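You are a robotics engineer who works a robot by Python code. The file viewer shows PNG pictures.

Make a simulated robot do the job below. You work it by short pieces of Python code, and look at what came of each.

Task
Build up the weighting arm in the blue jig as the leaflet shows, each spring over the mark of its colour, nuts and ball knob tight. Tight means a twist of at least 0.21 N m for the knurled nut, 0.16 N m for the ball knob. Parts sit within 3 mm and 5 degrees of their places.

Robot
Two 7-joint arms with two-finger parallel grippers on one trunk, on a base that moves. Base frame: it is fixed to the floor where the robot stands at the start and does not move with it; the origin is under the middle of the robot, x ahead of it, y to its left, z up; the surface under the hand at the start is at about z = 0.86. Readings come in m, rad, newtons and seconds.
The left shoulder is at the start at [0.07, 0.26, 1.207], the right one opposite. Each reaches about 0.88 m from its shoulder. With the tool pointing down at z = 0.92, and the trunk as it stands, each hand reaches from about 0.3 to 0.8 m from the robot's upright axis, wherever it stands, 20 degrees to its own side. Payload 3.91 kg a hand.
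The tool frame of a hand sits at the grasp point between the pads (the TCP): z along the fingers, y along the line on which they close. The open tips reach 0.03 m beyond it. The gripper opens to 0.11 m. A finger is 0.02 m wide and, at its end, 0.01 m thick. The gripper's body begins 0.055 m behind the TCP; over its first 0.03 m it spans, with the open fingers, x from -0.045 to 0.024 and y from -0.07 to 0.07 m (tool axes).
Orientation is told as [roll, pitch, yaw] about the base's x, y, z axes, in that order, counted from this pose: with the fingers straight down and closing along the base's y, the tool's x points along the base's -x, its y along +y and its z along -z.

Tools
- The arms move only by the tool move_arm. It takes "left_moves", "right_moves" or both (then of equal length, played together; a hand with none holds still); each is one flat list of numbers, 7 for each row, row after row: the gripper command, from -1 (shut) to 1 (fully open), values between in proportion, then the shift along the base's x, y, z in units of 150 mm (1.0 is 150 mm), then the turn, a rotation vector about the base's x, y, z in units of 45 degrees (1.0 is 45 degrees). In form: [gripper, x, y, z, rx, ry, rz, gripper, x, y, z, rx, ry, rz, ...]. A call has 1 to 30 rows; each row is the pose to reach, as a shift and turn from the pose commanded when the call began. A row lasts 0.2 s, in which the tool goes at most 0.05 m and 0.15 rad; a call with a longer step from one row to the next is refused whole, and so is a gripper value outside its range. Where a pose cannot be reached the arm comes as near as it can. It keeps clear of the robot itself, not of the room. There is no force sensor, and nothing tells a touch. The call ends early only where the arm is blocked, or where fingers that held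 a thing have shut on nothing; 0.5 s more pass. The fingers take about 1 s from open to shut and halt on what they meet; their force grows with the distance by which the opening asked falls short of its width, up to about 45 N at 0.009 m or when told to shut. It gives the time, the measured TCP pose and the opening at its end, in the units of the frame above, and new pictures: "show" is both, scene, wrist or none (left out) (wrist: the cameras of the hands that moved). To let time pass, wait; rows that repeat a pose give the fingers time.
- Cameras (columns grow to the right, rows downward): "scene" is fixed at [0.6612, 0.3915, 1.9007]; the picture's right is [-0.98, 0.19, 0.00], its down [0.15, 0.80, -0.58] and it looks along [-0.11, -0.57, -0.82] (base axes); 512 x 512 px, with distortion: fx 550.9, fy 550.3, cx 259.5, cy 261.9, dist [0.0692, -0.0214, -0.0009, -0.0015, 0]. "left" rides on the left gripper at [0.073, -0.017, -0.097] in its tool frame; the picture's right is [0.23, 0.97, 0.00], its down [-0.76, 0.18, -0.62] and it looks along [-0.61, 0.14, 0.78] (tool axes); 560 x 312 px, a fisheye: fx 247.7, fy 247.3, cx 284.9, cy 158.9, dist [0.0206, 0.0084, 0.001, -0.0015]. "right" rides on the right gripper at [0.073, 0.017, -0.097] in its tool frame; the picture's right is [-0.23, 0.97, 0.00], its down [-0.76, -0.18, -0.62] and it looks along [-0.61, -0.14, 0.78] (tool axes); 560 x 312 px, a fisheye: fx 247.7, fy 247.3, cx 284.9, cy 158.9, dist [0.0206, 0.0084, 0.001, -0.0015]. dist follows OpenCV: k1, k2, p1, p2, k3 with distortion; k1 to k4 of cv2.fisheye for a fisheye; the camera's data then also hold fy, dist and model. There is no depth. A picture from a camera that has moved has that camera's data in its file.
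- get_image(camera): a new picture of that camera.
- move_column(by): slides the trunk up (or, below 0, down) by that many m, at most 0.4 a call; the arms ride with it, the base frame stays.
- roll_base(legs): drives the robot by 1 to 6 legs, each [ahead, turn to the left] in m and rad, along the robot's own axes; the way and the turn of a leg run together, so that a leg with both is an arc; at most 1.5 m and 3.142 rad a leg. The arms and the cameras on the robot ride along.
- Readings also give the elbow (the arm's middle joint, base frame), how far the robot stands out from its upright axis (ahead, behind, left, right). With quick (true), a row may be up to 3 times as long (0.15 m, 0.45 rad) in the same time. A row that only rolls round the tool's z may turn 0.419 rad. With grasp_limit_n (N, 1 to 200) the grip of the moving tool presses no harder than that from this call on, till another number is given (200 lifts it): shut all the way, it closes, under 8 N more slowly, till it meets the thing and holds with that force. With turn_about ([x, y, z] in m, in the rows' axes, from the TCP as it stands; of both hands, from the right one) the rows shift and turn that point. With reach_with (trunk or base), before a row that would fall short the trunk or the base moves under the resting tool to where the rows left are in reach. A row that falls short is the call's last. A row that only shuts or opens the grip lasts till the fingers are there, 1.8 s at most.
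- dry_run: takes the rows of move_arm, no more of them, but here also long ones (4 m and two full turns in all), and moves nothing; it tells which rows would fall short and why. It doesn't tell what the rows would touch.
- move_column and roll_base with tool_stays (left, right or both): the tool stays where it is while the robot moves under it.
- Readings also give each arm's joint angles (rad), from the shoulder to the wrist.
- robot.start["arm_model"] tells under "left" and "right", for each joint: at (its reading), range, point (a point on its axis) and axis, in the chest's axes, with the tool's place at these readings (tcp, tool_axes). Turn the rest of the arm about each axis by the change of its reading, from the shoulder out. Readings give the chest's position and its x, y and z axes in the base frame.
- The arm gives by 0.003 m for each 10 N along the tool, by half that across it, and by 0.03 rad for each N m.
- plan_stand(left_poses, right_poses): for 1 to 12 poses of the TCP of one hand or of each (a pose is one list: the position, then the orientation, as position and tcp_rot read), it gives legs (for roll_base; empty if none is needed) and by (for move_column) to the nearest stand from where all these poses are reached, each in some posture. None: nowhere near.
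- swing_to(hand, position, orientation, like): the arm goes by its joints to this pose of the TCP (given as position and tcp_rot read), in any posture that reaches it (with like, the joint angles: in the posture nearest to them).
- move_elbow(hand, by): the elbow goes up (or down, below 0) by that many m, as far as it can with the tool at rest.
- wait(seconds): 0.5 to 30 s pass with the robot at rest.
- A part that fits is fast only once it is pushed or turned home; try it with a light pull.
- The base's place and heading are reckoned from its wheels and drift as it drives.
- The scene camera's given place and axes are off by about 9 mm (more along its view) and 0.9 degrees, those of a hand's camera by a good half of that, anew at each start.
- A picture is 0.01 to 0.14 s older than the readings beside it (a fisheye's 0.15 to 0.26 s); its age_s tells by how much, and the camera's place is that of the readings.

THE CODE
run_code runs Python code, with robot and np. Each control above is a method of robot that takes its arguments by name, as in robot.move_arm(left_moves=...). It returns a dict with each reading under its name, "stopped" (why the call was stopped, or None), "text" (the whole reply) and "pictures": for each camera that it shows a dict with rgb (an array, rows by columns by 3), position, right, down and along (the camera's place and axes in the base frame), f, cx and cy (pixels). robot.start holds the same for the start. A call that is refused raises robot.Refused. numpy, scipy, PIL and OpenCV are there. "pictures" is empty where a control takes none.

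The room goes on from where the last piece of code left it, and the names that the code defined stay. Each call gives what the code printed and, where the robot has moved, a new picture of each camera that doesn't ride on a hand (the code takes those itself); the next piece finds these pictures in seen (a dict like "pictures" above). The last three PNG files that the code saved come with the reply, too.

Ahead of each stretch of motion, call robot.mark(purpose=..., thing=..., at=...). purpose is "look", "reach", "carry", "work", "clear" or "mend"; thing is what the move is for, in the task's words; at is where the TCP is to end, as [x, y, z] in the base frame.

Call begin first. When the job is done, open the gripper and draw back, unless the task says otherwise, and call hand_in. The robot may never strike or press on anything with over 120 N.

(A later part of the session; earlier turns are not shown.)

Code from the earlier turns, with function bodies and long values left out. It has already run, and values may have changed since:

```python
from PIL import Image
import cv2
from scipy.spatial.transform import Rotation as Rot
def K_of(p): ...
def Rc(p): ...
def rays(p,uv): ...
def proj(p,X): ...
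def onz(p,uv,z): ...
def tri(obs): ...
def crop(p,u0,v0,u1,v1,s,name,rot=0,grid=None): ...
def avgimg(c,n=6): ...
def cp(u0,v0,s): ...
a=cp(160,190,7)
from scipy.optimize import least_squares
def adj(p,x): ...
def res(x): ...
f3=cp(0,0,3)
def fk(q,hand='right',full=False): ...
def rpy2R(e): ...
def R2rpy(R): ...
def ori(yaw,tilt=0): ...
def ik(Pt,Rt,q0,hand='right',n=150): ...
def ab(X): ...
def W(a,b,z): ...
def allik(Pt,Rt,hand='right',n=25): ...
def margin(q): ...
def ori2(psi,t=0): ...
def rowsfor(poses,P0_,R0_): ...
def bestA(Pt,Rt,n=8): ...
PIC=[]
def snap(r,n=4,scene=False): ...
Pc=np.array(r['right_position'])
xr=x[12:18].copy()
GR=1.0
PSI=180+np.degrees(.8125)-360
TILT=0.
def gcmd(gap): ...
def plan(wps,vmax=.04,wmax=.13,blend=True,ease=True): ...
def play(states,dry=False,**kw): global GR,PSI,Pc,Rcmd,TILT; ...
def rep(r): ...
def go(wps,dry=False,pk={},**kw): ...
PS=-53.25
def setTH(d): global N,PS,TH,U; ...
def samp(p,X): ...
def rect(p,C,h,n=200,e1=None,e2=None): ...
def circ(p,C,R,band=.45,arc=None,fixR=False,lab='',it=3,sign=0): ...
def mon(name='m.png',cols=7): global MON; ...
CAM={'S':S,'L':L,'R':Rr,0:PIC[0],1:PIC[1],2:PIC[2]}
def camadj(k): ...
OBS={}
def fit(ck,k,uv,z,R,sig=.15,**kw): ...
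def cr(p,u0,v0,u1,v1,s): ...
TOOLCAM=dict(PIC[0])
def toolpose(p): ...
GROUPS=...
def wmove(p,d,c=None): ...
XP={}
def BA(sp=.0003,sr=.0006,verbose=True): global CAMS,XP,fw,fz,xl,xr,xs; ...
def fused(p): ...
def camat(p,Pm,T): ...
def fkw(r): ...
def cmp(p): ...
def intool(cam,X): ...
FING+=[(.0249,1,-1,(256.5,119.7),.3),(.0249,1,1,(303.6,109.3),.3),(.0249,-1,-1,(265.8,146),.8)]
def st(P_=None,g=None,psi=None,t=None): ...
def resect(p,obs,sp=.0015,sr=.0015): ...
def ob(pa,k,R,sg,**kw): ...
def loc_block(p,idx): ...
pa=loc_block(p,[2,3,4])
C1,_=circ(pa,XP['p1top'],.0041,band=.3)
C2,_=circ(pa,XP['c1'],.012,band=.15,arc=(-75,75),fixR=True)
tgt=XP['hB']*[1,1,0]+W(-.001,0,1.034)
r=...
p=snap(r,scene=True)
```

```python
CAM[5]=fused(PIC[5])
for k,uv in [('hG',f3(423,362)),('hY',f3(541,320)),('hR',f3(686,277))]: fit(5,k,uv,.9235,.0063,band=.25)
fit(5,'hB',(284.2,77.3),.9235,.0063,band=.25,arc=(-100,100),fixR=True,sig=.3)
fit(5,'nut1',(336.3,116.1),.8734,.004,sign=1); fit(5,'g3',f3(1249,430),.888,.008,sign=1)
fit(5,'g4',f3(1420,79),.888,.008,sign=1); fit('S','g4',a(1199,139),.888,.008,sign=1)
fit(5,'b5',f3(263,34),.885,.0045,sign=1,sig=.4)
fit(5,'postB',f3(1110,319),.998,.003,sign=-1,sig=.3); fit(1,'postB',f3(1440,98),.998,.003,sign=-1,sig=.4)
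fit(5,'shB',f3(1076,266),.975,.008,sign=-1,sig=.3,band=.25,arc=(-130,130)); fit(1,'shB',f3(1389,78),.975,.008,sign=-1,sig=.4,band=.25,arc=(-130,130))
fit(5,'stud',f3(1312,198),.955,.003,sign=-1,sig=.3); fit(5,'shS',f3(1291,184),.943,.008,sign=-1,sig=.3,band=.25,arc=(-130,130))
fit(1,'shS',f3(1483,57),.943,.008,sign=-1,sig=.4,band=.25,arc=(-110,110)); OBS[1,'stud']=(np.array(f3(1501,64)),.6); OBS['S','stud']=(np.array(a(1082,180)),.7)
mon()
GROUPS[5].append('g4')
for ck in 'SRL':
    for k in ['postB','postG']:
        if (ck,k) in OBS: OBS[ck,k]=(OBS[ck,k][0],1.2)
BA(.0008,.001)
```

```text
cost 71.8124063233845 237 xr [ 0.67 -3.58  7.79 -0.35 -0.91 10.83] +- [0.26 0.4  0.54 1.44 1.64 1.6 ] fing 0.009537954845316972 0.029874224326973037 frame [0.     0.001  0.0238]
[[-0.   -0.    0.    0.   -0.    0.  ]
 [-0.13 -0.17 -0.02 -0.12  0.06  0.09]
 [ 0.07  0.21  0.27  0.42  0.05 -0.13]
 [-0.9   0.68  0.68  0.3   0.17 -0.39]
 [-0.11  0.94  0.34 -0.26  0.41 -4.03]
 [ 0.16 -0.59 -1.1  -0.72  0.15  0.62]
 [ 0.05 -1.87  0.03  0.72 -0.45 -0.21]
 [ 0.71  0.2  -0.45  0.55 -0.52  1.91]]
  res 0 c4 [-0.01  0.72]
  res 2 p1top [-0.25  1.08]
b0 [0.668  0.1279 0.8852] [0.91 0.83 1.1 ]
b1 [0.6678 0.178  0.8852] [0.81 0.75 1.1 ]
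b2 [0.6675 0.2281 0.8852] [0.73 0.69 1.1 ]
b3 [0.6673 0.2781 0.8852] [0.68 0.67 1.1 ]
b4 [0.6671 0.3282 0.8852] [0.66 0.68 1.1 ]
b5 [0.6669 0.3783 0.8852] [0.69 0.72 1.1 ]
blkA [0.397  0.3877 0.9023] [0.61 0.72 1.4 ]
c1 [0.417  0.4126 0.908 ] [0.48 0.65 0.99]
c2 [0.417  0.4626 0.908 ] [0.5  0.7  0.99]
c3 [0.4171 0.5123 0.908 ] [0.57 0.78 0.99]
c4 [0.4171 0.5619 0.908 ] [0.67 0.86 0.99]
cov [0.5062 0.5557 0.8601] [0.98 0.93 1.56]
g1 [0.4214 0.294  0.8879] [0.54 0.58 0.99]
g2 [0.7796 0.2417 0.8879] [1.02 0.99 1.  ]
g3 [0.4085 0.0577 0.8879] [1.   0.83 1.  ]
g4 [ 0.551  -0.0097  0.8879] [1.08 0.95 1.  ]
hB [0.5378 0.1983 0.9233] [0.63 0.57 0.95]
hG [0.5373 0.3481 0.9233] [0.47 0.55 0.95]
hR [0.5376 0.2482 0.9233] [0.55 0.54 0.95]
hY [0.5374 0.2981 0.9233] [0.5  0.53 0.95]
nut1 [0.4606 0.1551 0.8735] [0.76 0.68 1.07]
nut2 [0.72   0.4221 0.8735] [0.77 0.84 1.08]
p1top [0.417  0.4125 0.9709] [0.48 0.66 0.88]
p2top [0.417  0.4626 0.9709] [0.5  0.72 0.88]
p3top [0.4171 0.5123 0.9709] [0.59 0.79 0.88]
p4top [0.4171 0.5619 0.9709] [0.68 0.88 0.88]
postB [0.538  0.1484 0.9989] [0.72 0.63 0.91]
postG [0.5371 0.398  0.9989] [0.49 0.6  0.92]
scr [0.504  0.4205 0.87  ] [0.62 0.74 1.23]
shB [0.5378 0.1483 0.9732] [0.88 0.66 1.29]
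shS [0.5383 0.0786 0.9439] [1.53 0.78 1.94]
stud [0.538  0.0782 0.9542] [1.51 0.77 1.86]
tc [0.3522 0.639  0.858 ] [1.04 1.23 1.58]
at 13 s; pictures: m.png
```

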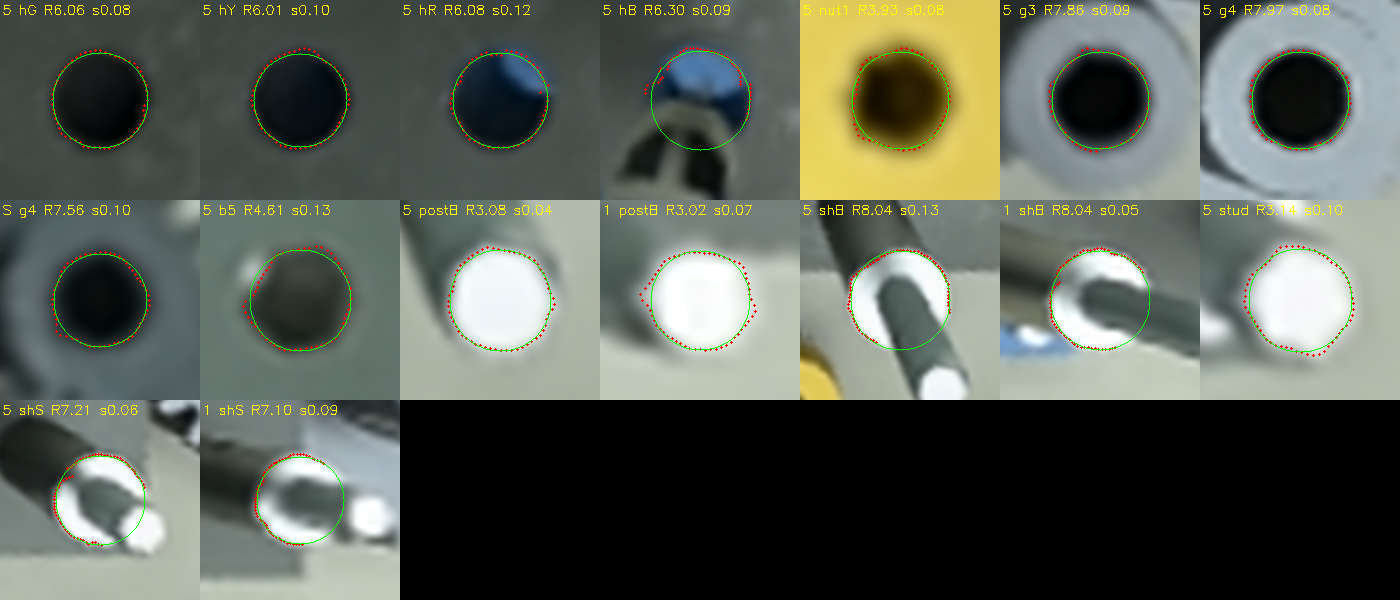

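```python
def toolof(cam):
    tc=adj(TOOLCAM,xr); T=Rc(cam)@Rc(tc).T; return cam['position']-T@tc['position'],T
def ring(C,R,T=np.eye(3),n=72):
    t=np.linspace(0,2*np.pi,n); return C+R*(np.cos(t)[:,None]*T[:,0]+np.sin(t)[:,None]*T[:,1])
def over(p,curves,u0,v0,u1,v1,s,rgb=None):
    im=Image.fromarray(p['rgb'] if rgb is None else rgb).crop((u0,v0,u1,v1)); A=np.array(im.resize((im.width*s,im.height*s),Image.BICUBIC))
    A=(255*(A/255.)**.75).astype(np.uint8)
    for X,col in curves:
        for uv in proj(p,X): cv2.circle(A,(int((uv[0]-u0+.5)*s),int((uv[1]-v0+.5)*s)),1,col,-1)
    return A
def side(ims,name):
    h=max(i.shape[0] for i in ims); Image.fromarray(np.hstack([np.pad(i,((0,h-i.shape[0]),(0,4),(0,0))) for i in ims])).save(name)
RED,GRN,YEL=(255,0,0),(0,255,0),(255,255,0)
pa=CAMS[5]; Pt,Tt=toolof(pa); print('tool',ab(Pt),ab(Pt-Pc),ab(Tt[:,2]))
C1,_=circ(pa,onz(pa,(283,178.5),Pt[2]+.0112)[0],.0041,band=.3,sign=-1); C2=onz(pa,(283.2,109.0),Pt[2]-.0516)[0]
print(intool(pa,C1),intool(pa,C2)); MON=[]
ax=(C2-C1)/np.linalg.norm(C2-C1)
Lp=.040; tip=C2+ax*Lp
cur=[(ring(C1,.0041,n=30),RED),(ring(C2,.012,n=50),RED),(ring(tip,.0041,n=30),RED),(ring(tip-ax*.004,.0058,n=30),YEL),(ring(XP['hB'],.0062,n=30),GRN)]
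side([over(pa,cur,255,60,315,135,12),over(CAMS['S'],cur,265,228,295,265,24,PIC[5]['scene']['rgb'])],'a.png')
print('tip-hole',ab(tip-XP['hB']),'axis',ab(ax))
```

```text
tool [0.53646231 0.19903746 1.03221326] [-0.00092732  0.00031535 -0.00178674] [-0.00402905  0.00127273 -0.99999107]
[ 0.00020493 -0.00045355 -0.01120035] [1.48697296e-03 5.24701243e-05 5.15943986e-02]
tip-hole [0.00059505 0.00046638 0.01731457] axis [ 0.01636356 -0.00683359 -0.99984276]
at 13 s; pictures: a.png
```

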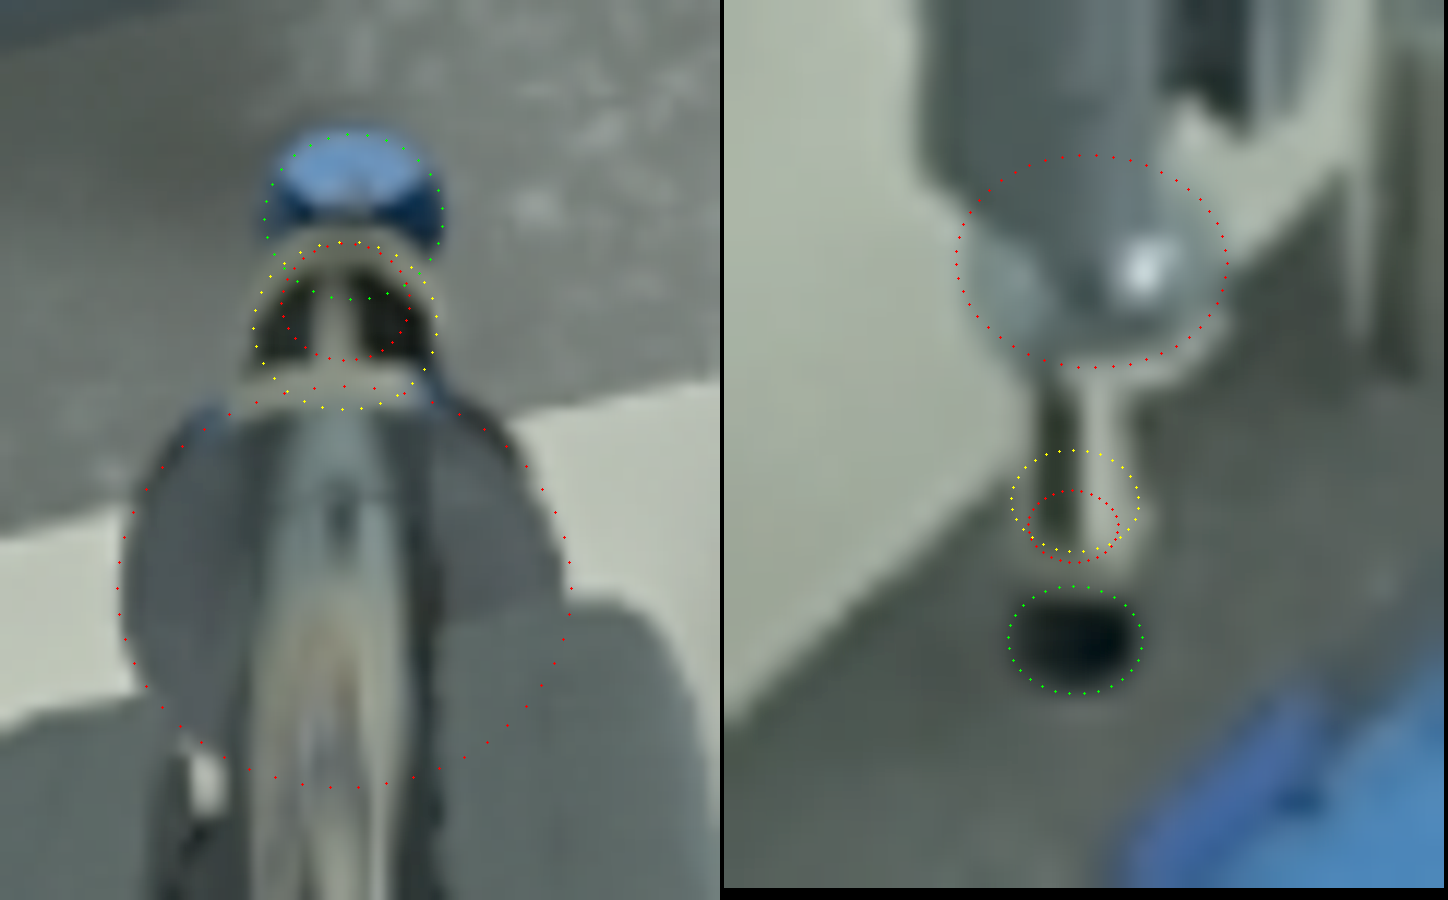

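```python
tgt=Pc+W(-.0002,-.0002,-.017)
r=go([(tgt,PS,0,-1,.007)])
p=snap(r,scene=True); cmp(p)
def loc_jig(p,holes,extra=('nut1','g3','g4','postB')):
    RR={'nut1':(.004,.2,dict(sign=1)),'g1':(.008,.2,dict(sign=1)),'g3':(.008,.2,dict(sign=1)),'g4':(.008,.2,dict(sign=1)),'postB':(.003,.4,dict(sign=-1)),'stud':(.003,.4,dict(sign=-1)),'nut2':(.004,.3,dict(sign=1)),'g2':(.008,.3,dict(sign=1))}
    pa=adj(fused(p),xr); n=len(MON)
    for it in range(2):
        del MON[n:]
        pa=resect(p,[ob(pa,k,.0062,.2,band=.4 if it==0 else .25) for k in holes]+[ob(pa,k,RR[k][0],RR[k][1],**RR[k][2]) for k in extra])
    return pa
pa=loc_jig(p,['hR','hY','hG']); MON=[]
Pt,Tt=toolof(pa)
def pinmodel(pa,t1,t2,hole):
    Pt,Tt=toolof(pa); C1=Pt+Tt@t1; C2=Pt+Tt@t2; ax=(C2-C1)/np.linalg.norm(C2-C1); tip=C2+ax*.045
    print('tip-hole',(ab(tip-XP[hole])*1e3).round(2),'collar-hole',(ab(C2-XP[hole])*1e3).round(2),'axis',ab(ax).round(3))
    return [(ring(C1,.0041,n=30),RED),(ring(C2,.012,n=50),RED),(ring(tip,.0041,n=30),RED),(ring(tip-ax*.004,.0058,n=30),YEL),(ring(XP[hole],.0062,n=30),GRN)]
t1,t2=intool(CAMS[5],C1),intool(CAMS[5],C2)
cur=pinmodel(pa,t1,t2,'hB')
side([over(pa,cur,250,60,320,195,7),over(CAMS['S'],cur,265,228,295,265,20,p['scene']['rgb'])],'a.png')
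```

```text
t 14.3 cmd ab [0.5372 0.1985 1.017 ] psi -52.0 tilt 0.0 err ab mm [-1.5  1.  -1. ] mrad [-2.   4.  -6.1] gap 0.0117 q [0.621, 2.25, -1.045, 2.225, -1.014, 0.255, 0.358] cz 1.2066
   cam [-1.9  0.3 -0.2] [-1.   2.  -4.2]
   tcp [-1.5  1.  -1. ] [-2.   4.  -6.1]
   fk  [-1.5 -0.8 -1.4] [-2.5  1.4 -5.5]
resect cost 2.2 d [ 1.41 -0.84  0.99] [ 0.4 -0.3  1.7] true-cmd [ 0.27 -0.41  0.59] [-1.   2.6 -3.4]
resect cost 2.1 d [ 1.42 -0.84  0.99] [ 0.4 -0.3  1.7] true-cmd [ 0.27 -0.4   0.6 ] [-1.   2.7 -3.4]
tip-hole [ 1.81 -0.71 -2.3 ] collar-hole [ 1.01 -0.3  42.69] axis [ 0.018 -0.009 -1.   ]
at 14 s; pictures: scene, a.png
```

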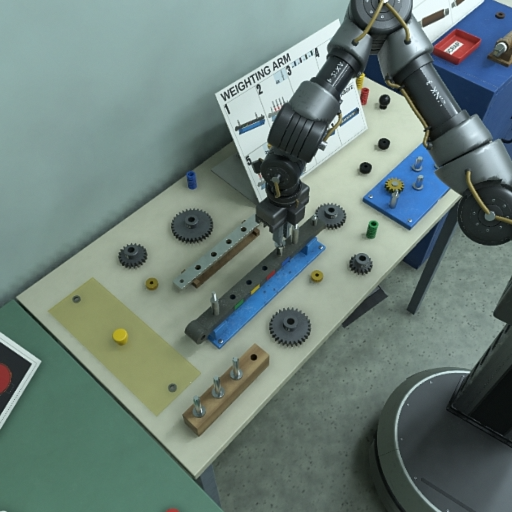

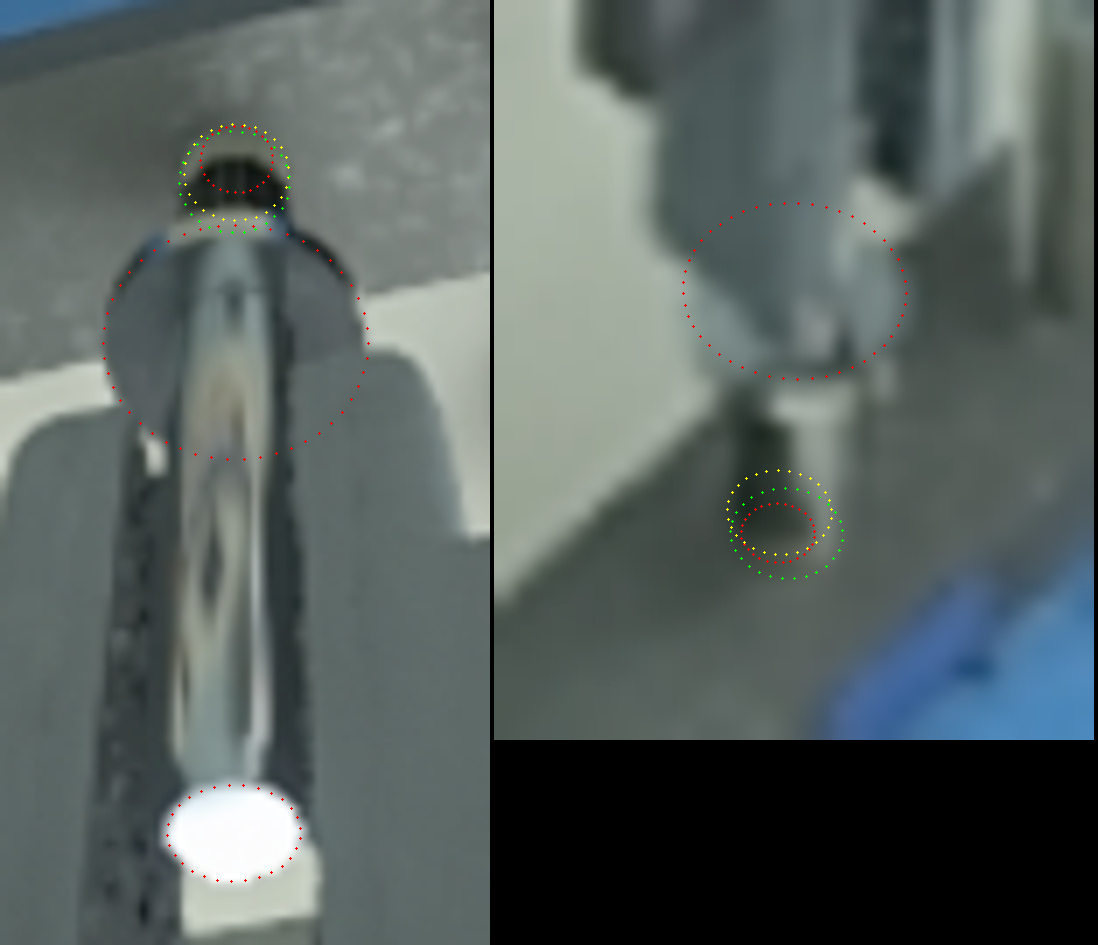

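```python
tgt=Pc+W(-.0011,.0004,-.012)
r=play([st(Pc+W(-.0011,.0004,-.001)),st(Pc+W(-.0011,.0004,-.005)),st(tgt)])
p=snap(r,scene=True); cmp(p)
pa=loc_jig(p,['hR','hY','hG']); MON=[]
cur=pinmodel(pa,t1,t2,'hB')
side([over(pa,cur,250,60,320,195,7),over(CAMS['S'],cur,265,228,295,265,20,p['scene']['rgb'])],'a.png')
```

```text
t 15.2 cmd ab [0.5361 0.1989 1.005 ] psi -52.0 tilt 0.0 err ab mm [-1.9 -1.1  0.3] mrad [-2.   4.  -6.1] gap 0.0117 q [0.63, 2.232, -1.079, 2.227, -0.998, 0.227, 0.356] cz 1.2066
   cam [-0.8 -0.3 -0.4] [-0.6  1.3 -3.8]
   tcp [-1.9 -1.1  0.3] [-2.   4.  -6.1]
   fk  [-1.2 -1.9 -0.8] [-0.7  5.6 -4.6]
resect cost 4.4 d [ 1.94 -0.55  3.08] [0.7 0.2 2.1] true-cmd [ 1.05 -1.02  3.04] [-0.6  2.8 -2.9]
resect cost 4.4 d [ 1.94 -0.55  3.09] [0.7 0.2 2.1] true-cmd [ 1.05 -1.01  3.04] [-0.6  2.8 -2.9]
tip-hole [  1.47  -0.87 -11.85] collar-hole [ 0.68 -0.48 33.14] axis [ 0.018 -0.009 -1.   ]
at 15 s; pictures: scene, a.png
```

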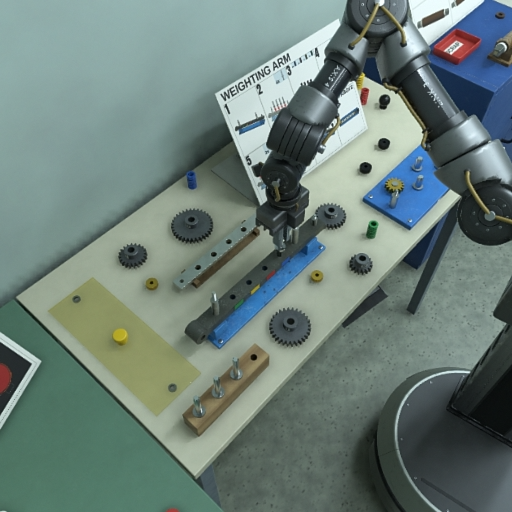

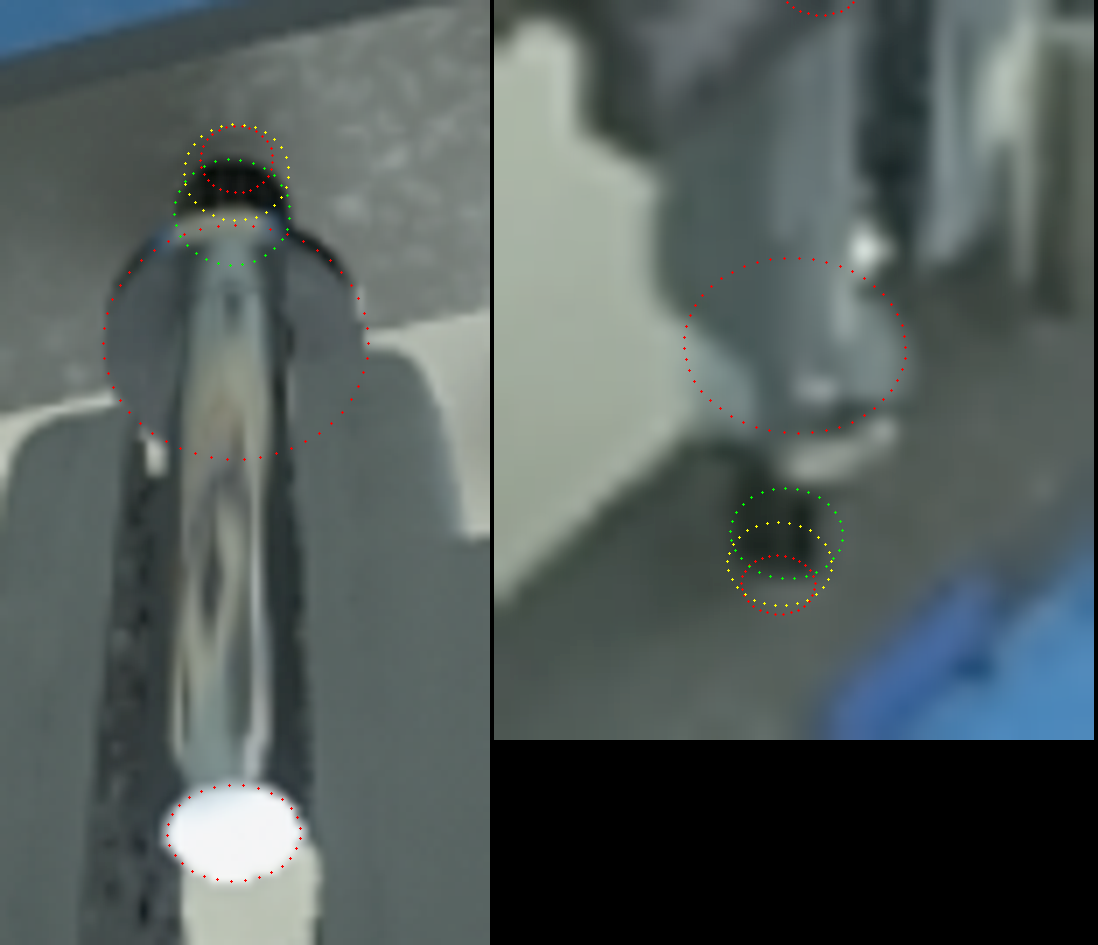

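```python
tgt=W(.5370,.1988,.980)
r=play(plan([(tgt,PS,0,-1,.008)])+[st(tgt,gcmd(.026))],grasp_limit_n=10)
p=snap(r,scene=True); cmp(p)
pa=loc_jig(p,['hR','hY','hG'],extra=('nut1','g3','g4')); 
cur=[(ring(XP['hB']+[0,0,.005],.012,n=50),RED),(ring(XP['hB']+[0,0,.068],.0041,n=30),RED)]
side([over(pa,cur,250,60,320,195,7),over(CAMS['S'],cur,265,228,295,265,20,p['scene']['rgb'])],'a.png'); mon()
```

```text
t 16.6 cmd ab [0.537  0.1988 0.98  ] psi -52.0 tilt 0.0 err ab mm [-0.8  0.2  0.2] mrad [ 3.  -2.  -6.1] gap 0.0255 q [0.637, 2.185, -1.14, 2.22, -0.967, 0.155, 0.356] cz 1.2066
   cam [-1.2 -0.4  1.4] [ 3.1 -2.1 -4. ]
   tcp [-0.8  0.2  0.2] [ 3.  -2.  -6.1]
   fk  [-0.5  0.1 -0. ] [ 4.9 -2.3 -6.2]
resect cost 2.3 d [ 1.55 -0.05  0.49] [0.  0.2 1.5] true-cmd [ 0.89 -0.1   1.02] [ 3.  -1.9 -3.5]
resect cost 2.3 d [ 1.55 -0.06  0.49] [0.  0.2 1.6] true-cmd [ 0.89 -0.1   1.02] [ 3.1 -1.9 -3.5]
at 17 s; pictures: scene, a.png, m.png
```

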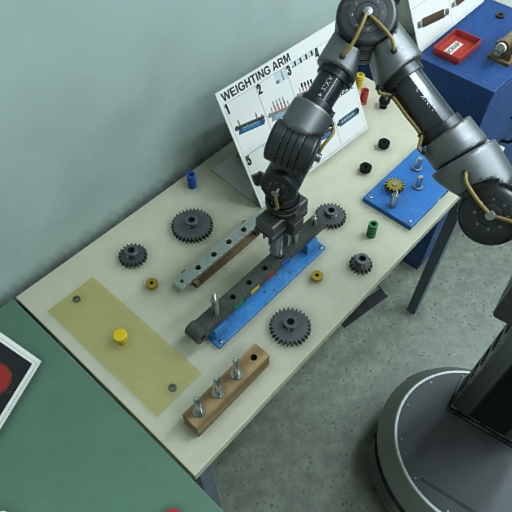

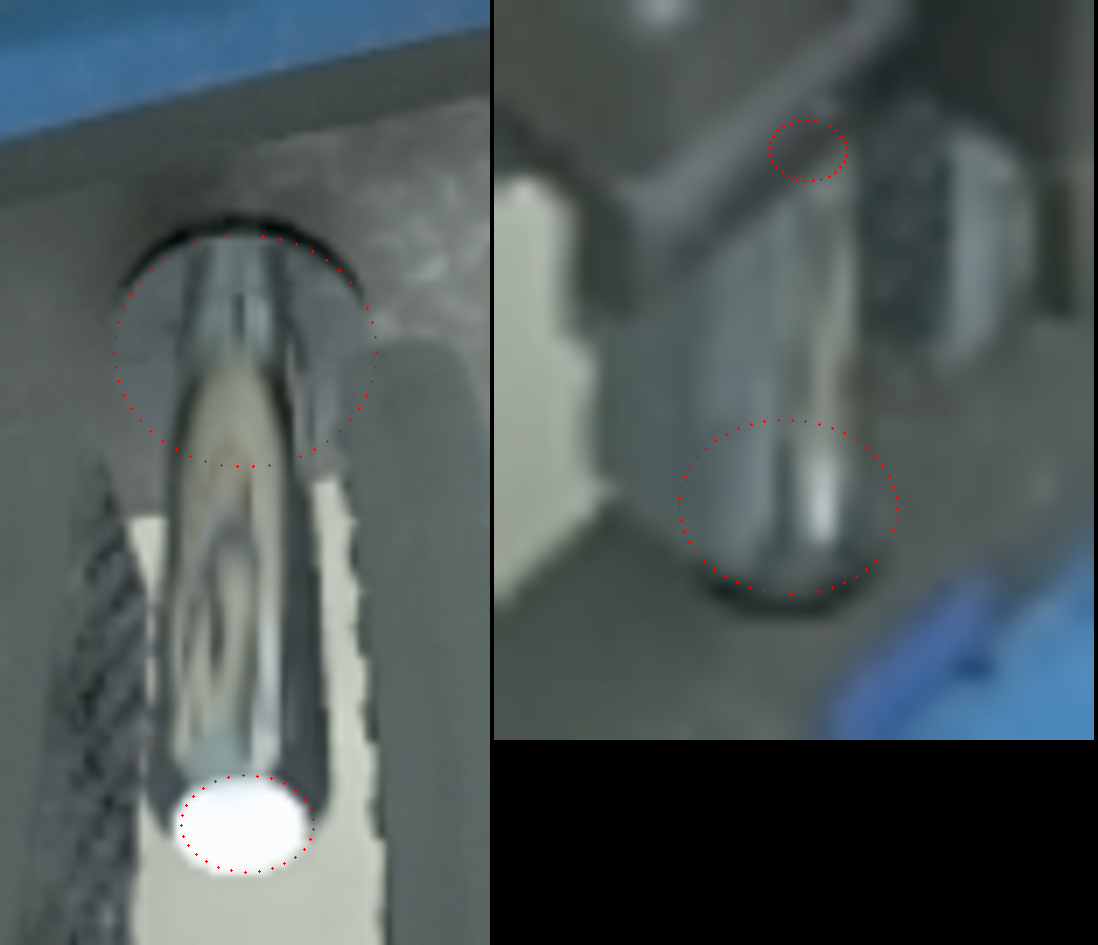

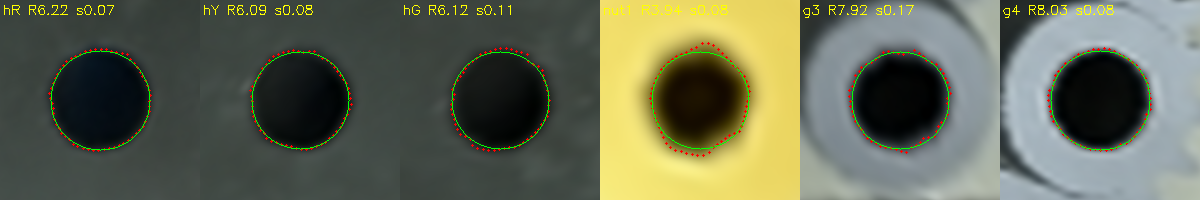

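```python
def to_pin(j,off):
    tgt=XP['c%d'%j]*[1,1,0]+W(off[0],off[1],.960)
    robot.mark(purpose='reach',thing='pin %d'%j,at=tgt.tolist())
    g=gcmd(.026)
    r=go([(Pc+[0,0,.056],PS,0,g,.03),(Pc+W(-.03,.02,.072),PS,0,g),(tgt+W(.01,-.02,.085),PS,0,g),(tgt+[0,0,.06],PS,0,g,.025),(tgt,PS,0,g,.022)])
    p=snap(r); cmp(p); return p
def see_pin(p,j):
    pa=loc_block(p,list(range(j,5)))
    d=intool(pa,XP['p%dtop'%j]-[0,0,.025]); print('pin in tool',(d*1e3).round(2),intool(pa,XP['p%dtop'%j]).round(4))
    mon(); return pa,d
p=to_pin(2,(-.001,.002)); crop(p,0,0,560,312,2,'a.png')
pa,d=see_pin(p,2)
```

```text
t 20.0 cmd ab [0.416  0.4646 0.96  ] psi -52.0 tilt 0.0 err ab mm [-0.7 -1.   0.1] mrad [ 2.  -3.  -6.1] gap 0.0255 q [-0.726, 2.213, 0.194, 1.82, -0.85, 0.302, 0.824] cz 1.2088
   cam [-2.1 -1.3  0.5] [ 2.1 -3.5 -5. ]
   tcp [-0.7 -1.   0.1] [ 2.  -3.  -6.1]
   fk  [-0.2 -0.4  1.1] [ 3.  -3.9 -6.2]
resect cost 1.0 d [ 2.14 -0.34 -0.6 ] [ 0.1 -0.1  0.3] true-cmd [ 1.2  -1.1  -0.41] [ 2.1 -3.4 -5.3]
resect cost 2.9 d [ 1.83 -0.92 -1.61] [-1.2  0.1  0.4] true-cmd [ 0.89 -1.69 -1.42] [ 0.9 -3.1 -5.2]
pin in tool [ 0.03  0.34 12.7 ] [ 0.0001  0.0003 -0.0123]
at 20 s; pictures: scene, a.png, m.png
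```

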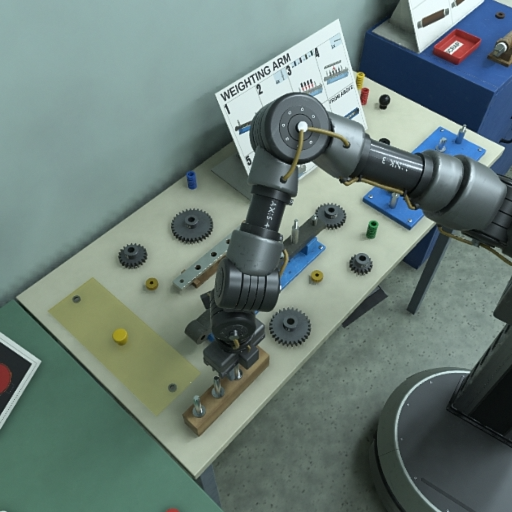

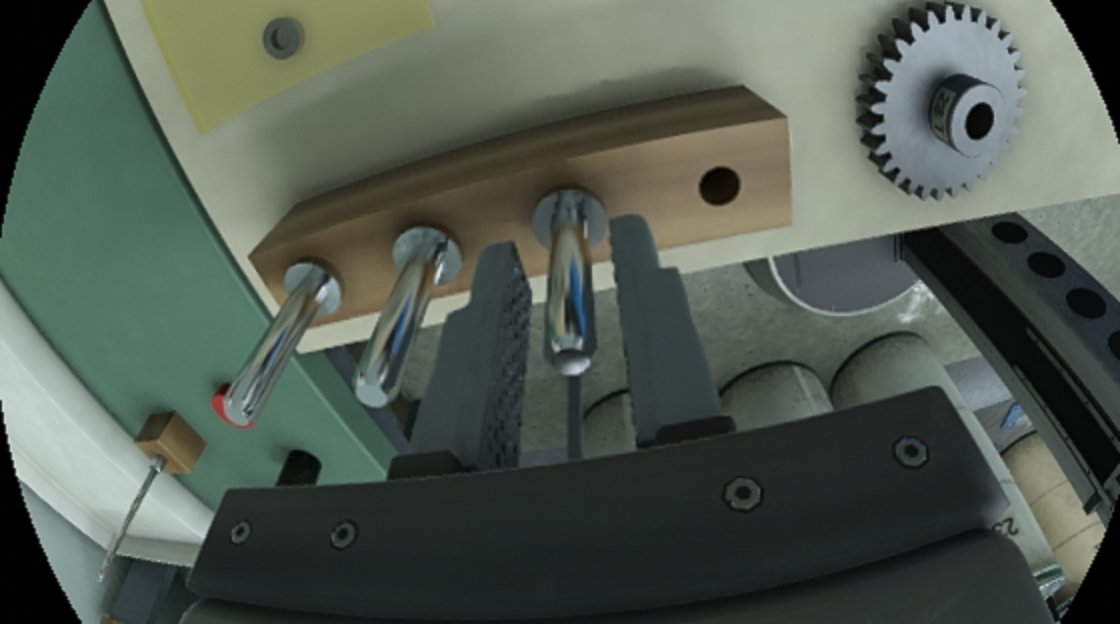

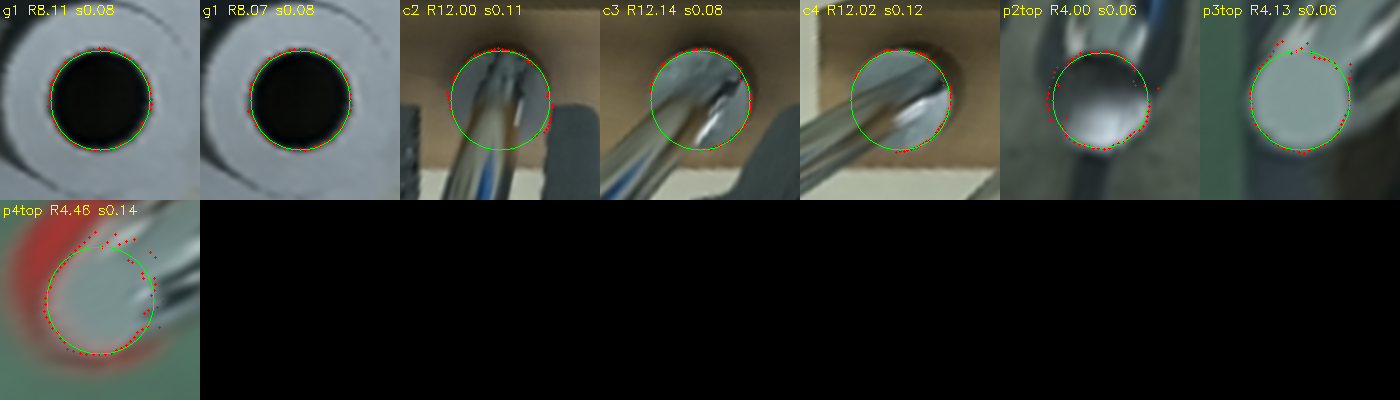

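```python
def carry_pin(j,hole,off,corr=np.zeros(3)):
    tgt=XP[hole]*[1,1,0]+W(off[0],off[1],1.0245)
    robot.mark(purpose='carry',thing='pin %d'%j,at=(XP[hole]*[1,1,0]+[0,0,.98]).tolist())
    P1=Pc+corr; pre=([st(P1)] if corr.any() else [])+[st(P1,-1)]
    sts=planfrom(pre[-1],[(P1+[0,0,.058],PS,0,-1,.022),(P1+W(.02,-.04,.085),PS,0,-1),(tgt+W(-.035,.012,.02),PS,0,-1),(tgt+[0,0,.016],PS,0,-1,.025),(tgt,PS,0,-1,.008)])
    r=play(pre+sts,grasp_limit_n=12); p=snap(r,scene=True); cmp(p); return p
def planfrom(s,wps,**kw):
    global Pc,PSI,TILT,GR
    sv=(Pc,PSI,TILT,GR); Pc=s[:3].copy(); PSI,TILT,GR=s[3:6]
    try: return plan(wps,**kw)
    finally: Pc,PSI,TILT,GR=sv
def held_pin(p,pa,ztop,hole):
    global t1,t2
    Pt,Tt=toolof(pa)
    C1,_=circ(pa,Pt+Tt@[0,0,ztop],.0041,band=.35); C2,_=circ(pa,Pt+Tt@[0.0005,0,ztop+.0629],.012,band=.15,arc=(-100,85),fixR=True)
    t1,t2=intool(pa,C1),intool(pa,C2); print('top',(t1*1e3).round(2),'collar',(t2*1e3).round(2))
    cur=pinmodel(pa,t1,t2,hole); u,v=proj(CAMS['S'],XP[hole])[0].astype(int)
    side([over(pa,cur,250,60,320,195,7),over(CAMS['S'],cur,u-15,v-27,u+15,v+10,20,p['scene']['rgb'])],'a.png'); mon(cols=9)
p=carry_pin(2,'hR',(-.001,.0005))
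pa=loc_jig(p,['hY','hG']); held_pin(p,pa,-.0123,'hR')
```

```text
t 24.3 cmd ab [0.5366 0.2487 1.0245] psi -52.0 tilt 0.0 err ab mm [-1.  -0.2  0.4] mrad [-1.   1.  -8.1] gap 0.0113 q [0.508, 2.161, -0.85, 2.135, -1.082, 0.297, 0.41] cz 1.2087
   cam [-0.2 -1.  -0. ] [ 0.  -0.2 -4.4]
   tcp [-1.  -0.2  0.4] [-1.   1.  -8.1]
   fk  [-0.7  0.1  1.7] [-0.9  1.7 -6. ]
resect cost 2.7 d [1.58 0.13 0.43] [0.6 0.4 2.6] true-cmd [ 1.17 -0.25  0.55] [ 0.2  0.8 -3.7]
resect cost 2.7 d [1.58 0.13 0.43] [0.6 0.4 2.6] true-cmd [ 1.17 -0.25  0.55] [ 0.2  0.8 -3.7]
top [ -0.99   0.   -12.3 ] collar [-1.76  1.02 50.6 ]
tip-hole [-2.23 -1.46  6.14] collar-hole [-1.64 -0.75 51.13] axis [-0.013 -0.016 -1.   ]
at 24 s; pictures: scene, a.png, m.png
```

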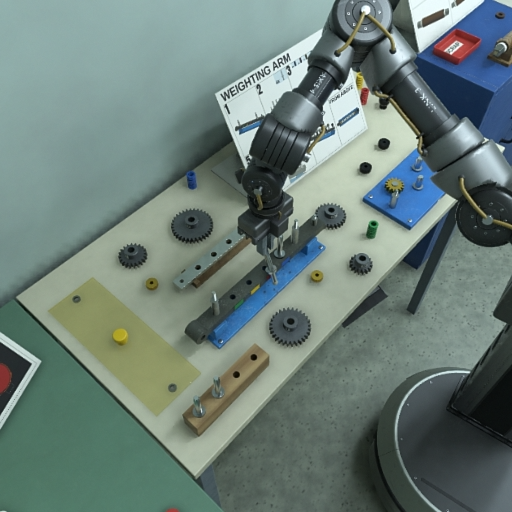

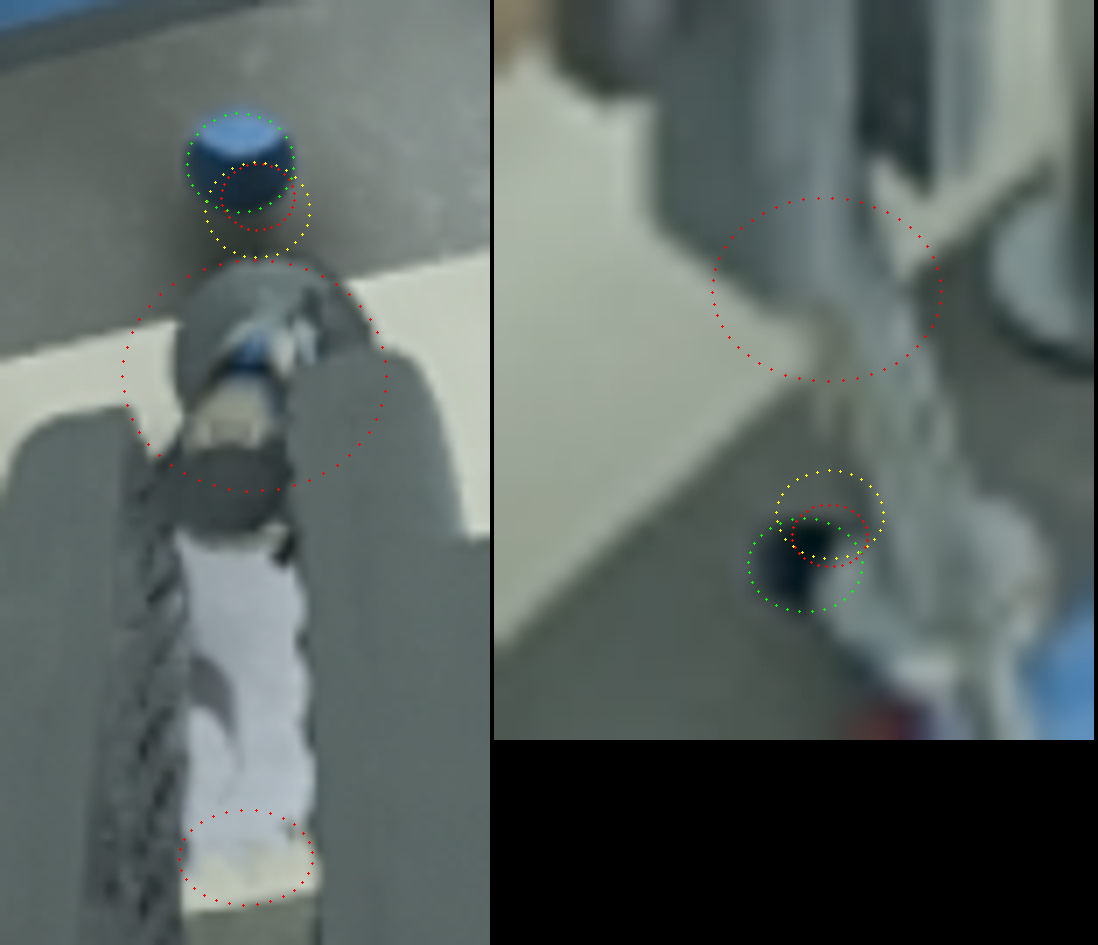

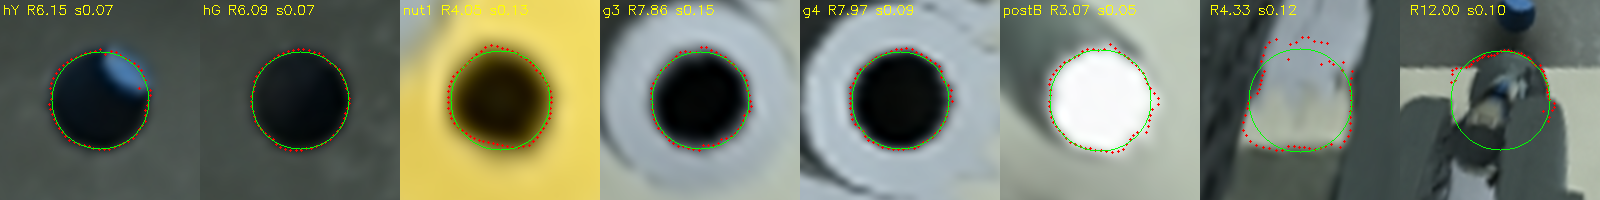

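```python
crop(p,0,0,560,312,3,'a.png',grid=20); crop(p,255,70,325,160,12,'b.png',grid=10); 
side([cr(p['scene'],235,225,305,300,12),cr(p['scene'],170,330,280,440,4),cr(PIC[8]['scene'],170,330,280,440,4)],'c.png')
import os; os.remove('/tmp/t.png')
```

```text
at 24 s; pictures: a.png, b.png, c.png
```

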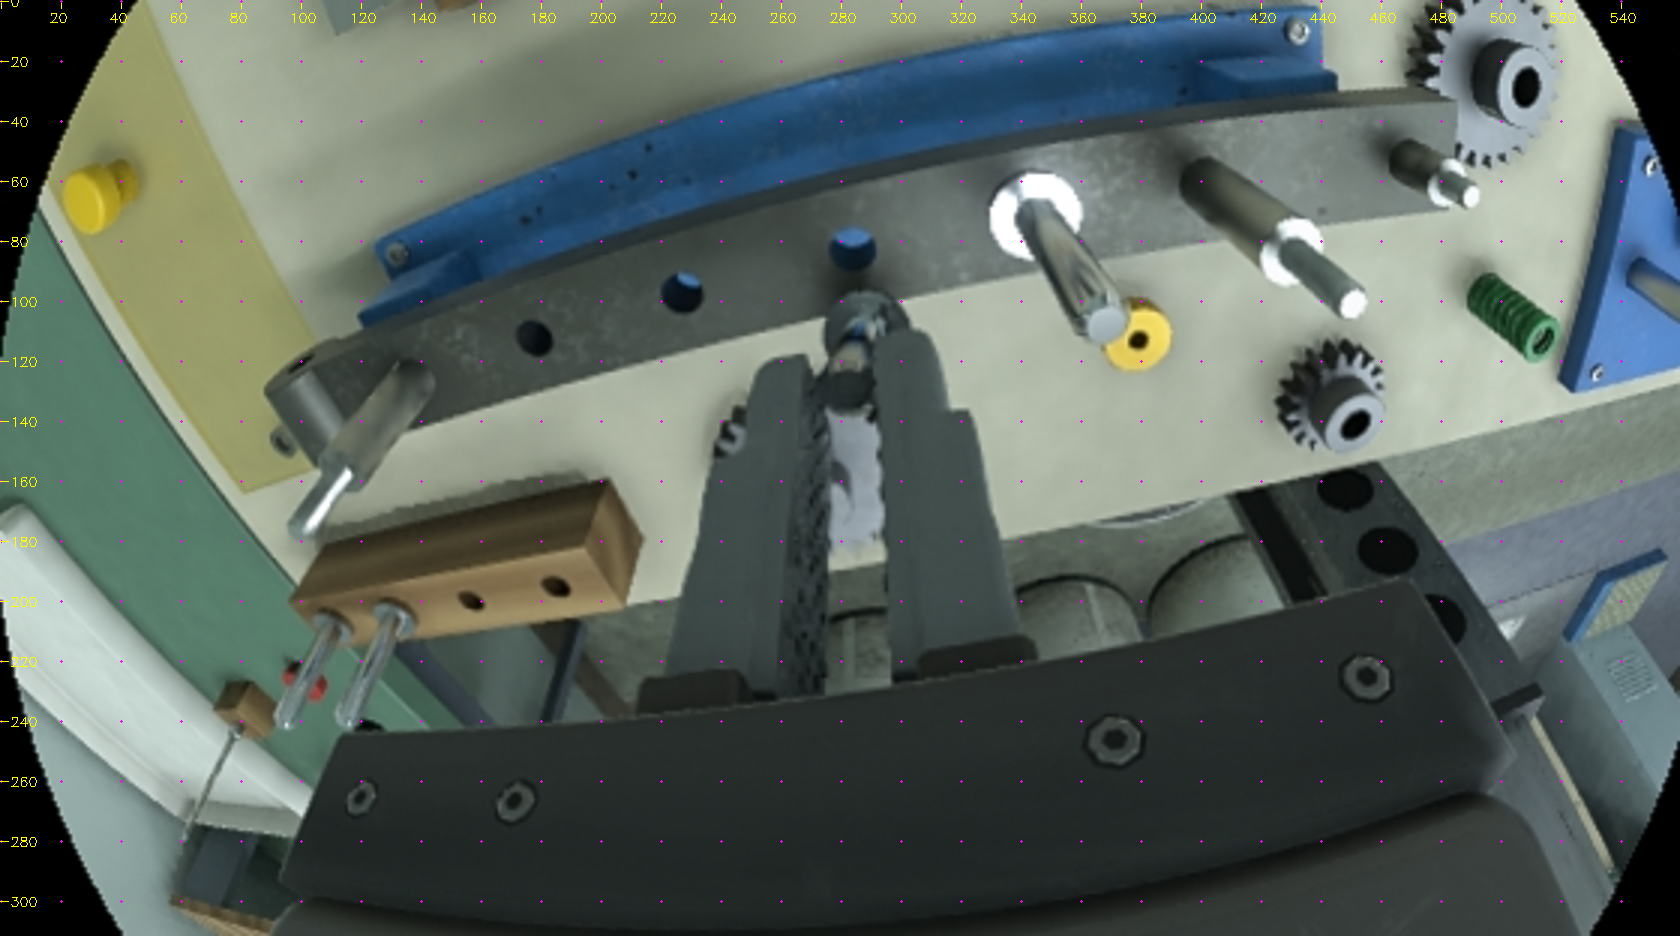

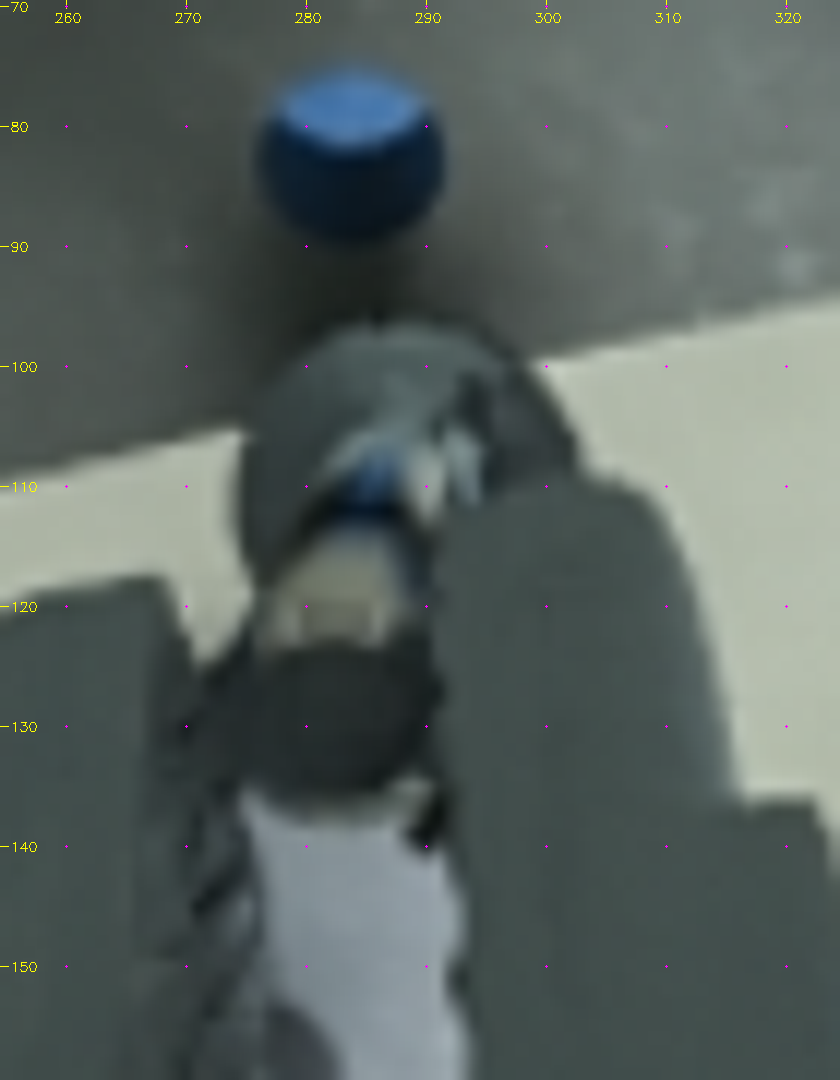

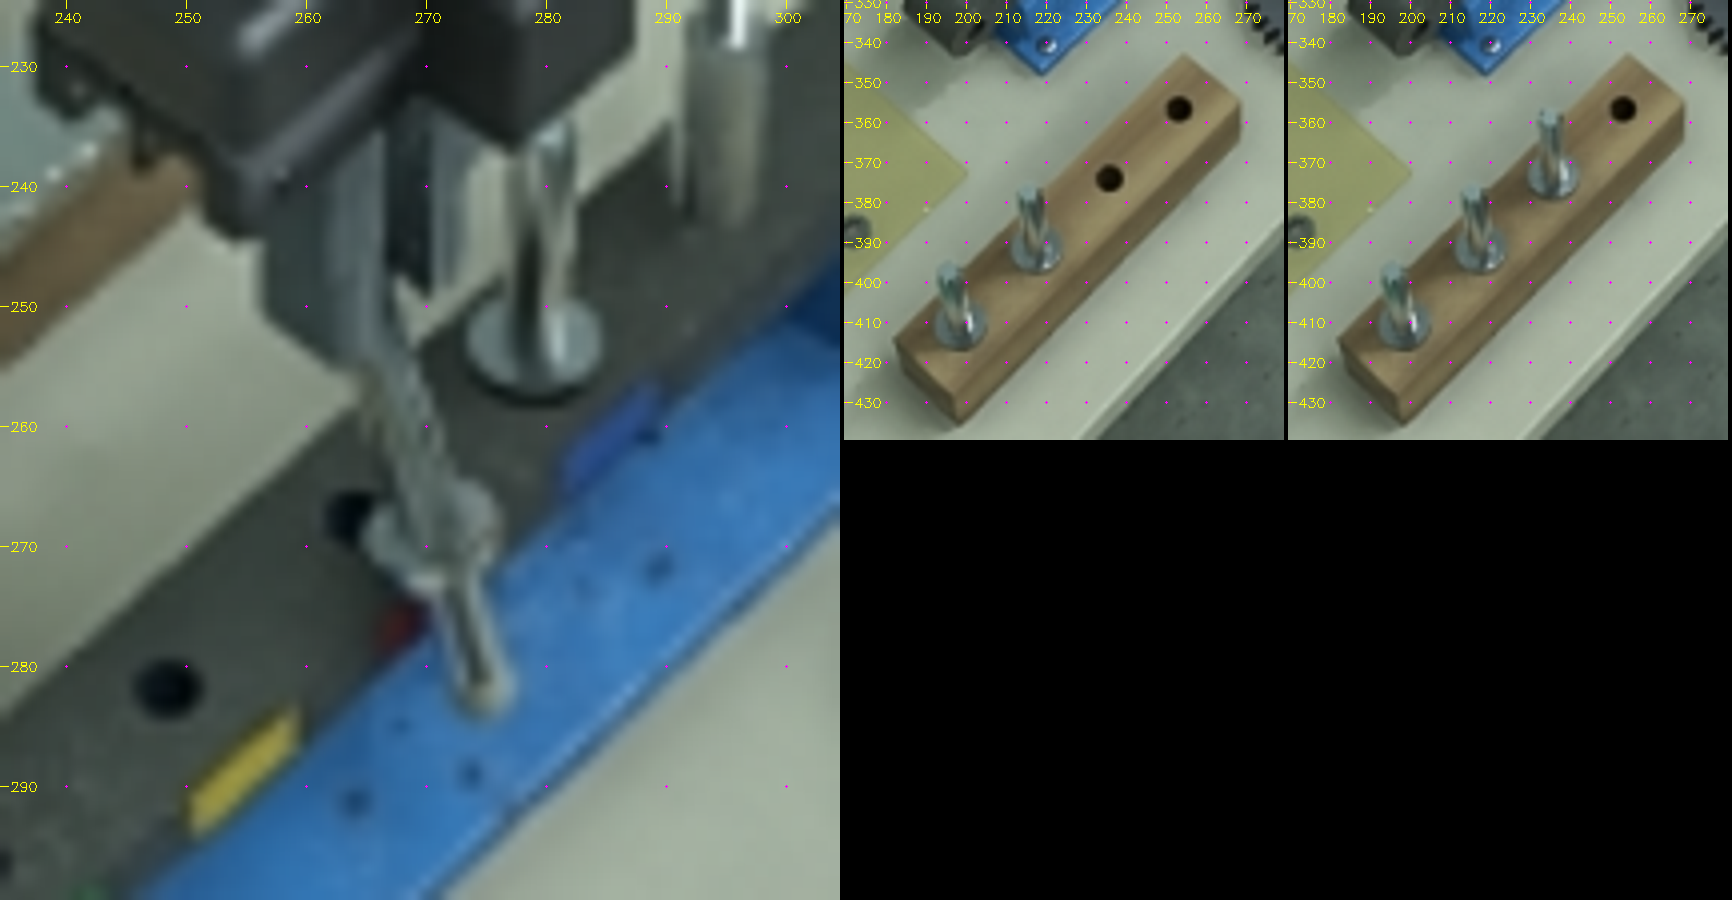

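```python
def fitpin(pa,top_h,col_h,col_s,tip_s):
    Pt,Tt=toolof(pa)
    def mk(v):
        ax=np.array([v[3],v[4],1]); ax=ax/np.linalg.norm(ax); return v[:3],v[:3]+ax*.0629,v[:3]+ax*.1079
    def f(v):
        A,B,C=[Pt+Tt@q for q in mk(v)]
        return np.r_[(proj(pa,A)[0]-top_h)/.5,(proj(pa,B)[0]-col_h)/.3,(proj(CAMS['S'],B)[0]-col_s)/.3,(proj(CAMS['S'],C)[0]-tip_s)/.5,v[1]/.0005]
    o=least_squares(f,[0,0,.02,0,0],x_scale=[.001]*3+[.01]*2); print('fit',o.cost,[(q*1e3).round(1) for q in mk(o.x)],'lean deg',np.degrees(np.arctan(o.x[3:])))
    return mk(o.x)
t1,t2,t3=fitpin(pa,(282.5,129.5),(288.6,109.8),(270.4,268.3),(274.7,282))
cur=pinmodel(pa,t1,t2,'hR')
side([over(pa,cur,255,70,325,160,10),over(CAMS['S'],cur,250,240,290,290,18,p['scene']['rgb'])],'a.png')
```

```text
fit 2.820659279479471 [array([ 1.9, -0.3, 26.3]), array([-17.4,  -0. ,  86.1]), array([-31.3,   0.2, 128.9])] lean deg [-17.88891518   0.22981474]
tip-hole [-31.2    0.24 -27.18] collar-hole [-17.34   0.35  15.63] axis [-0.308 -0.003 -0.951]
at 24 s; pictures: a.png
```

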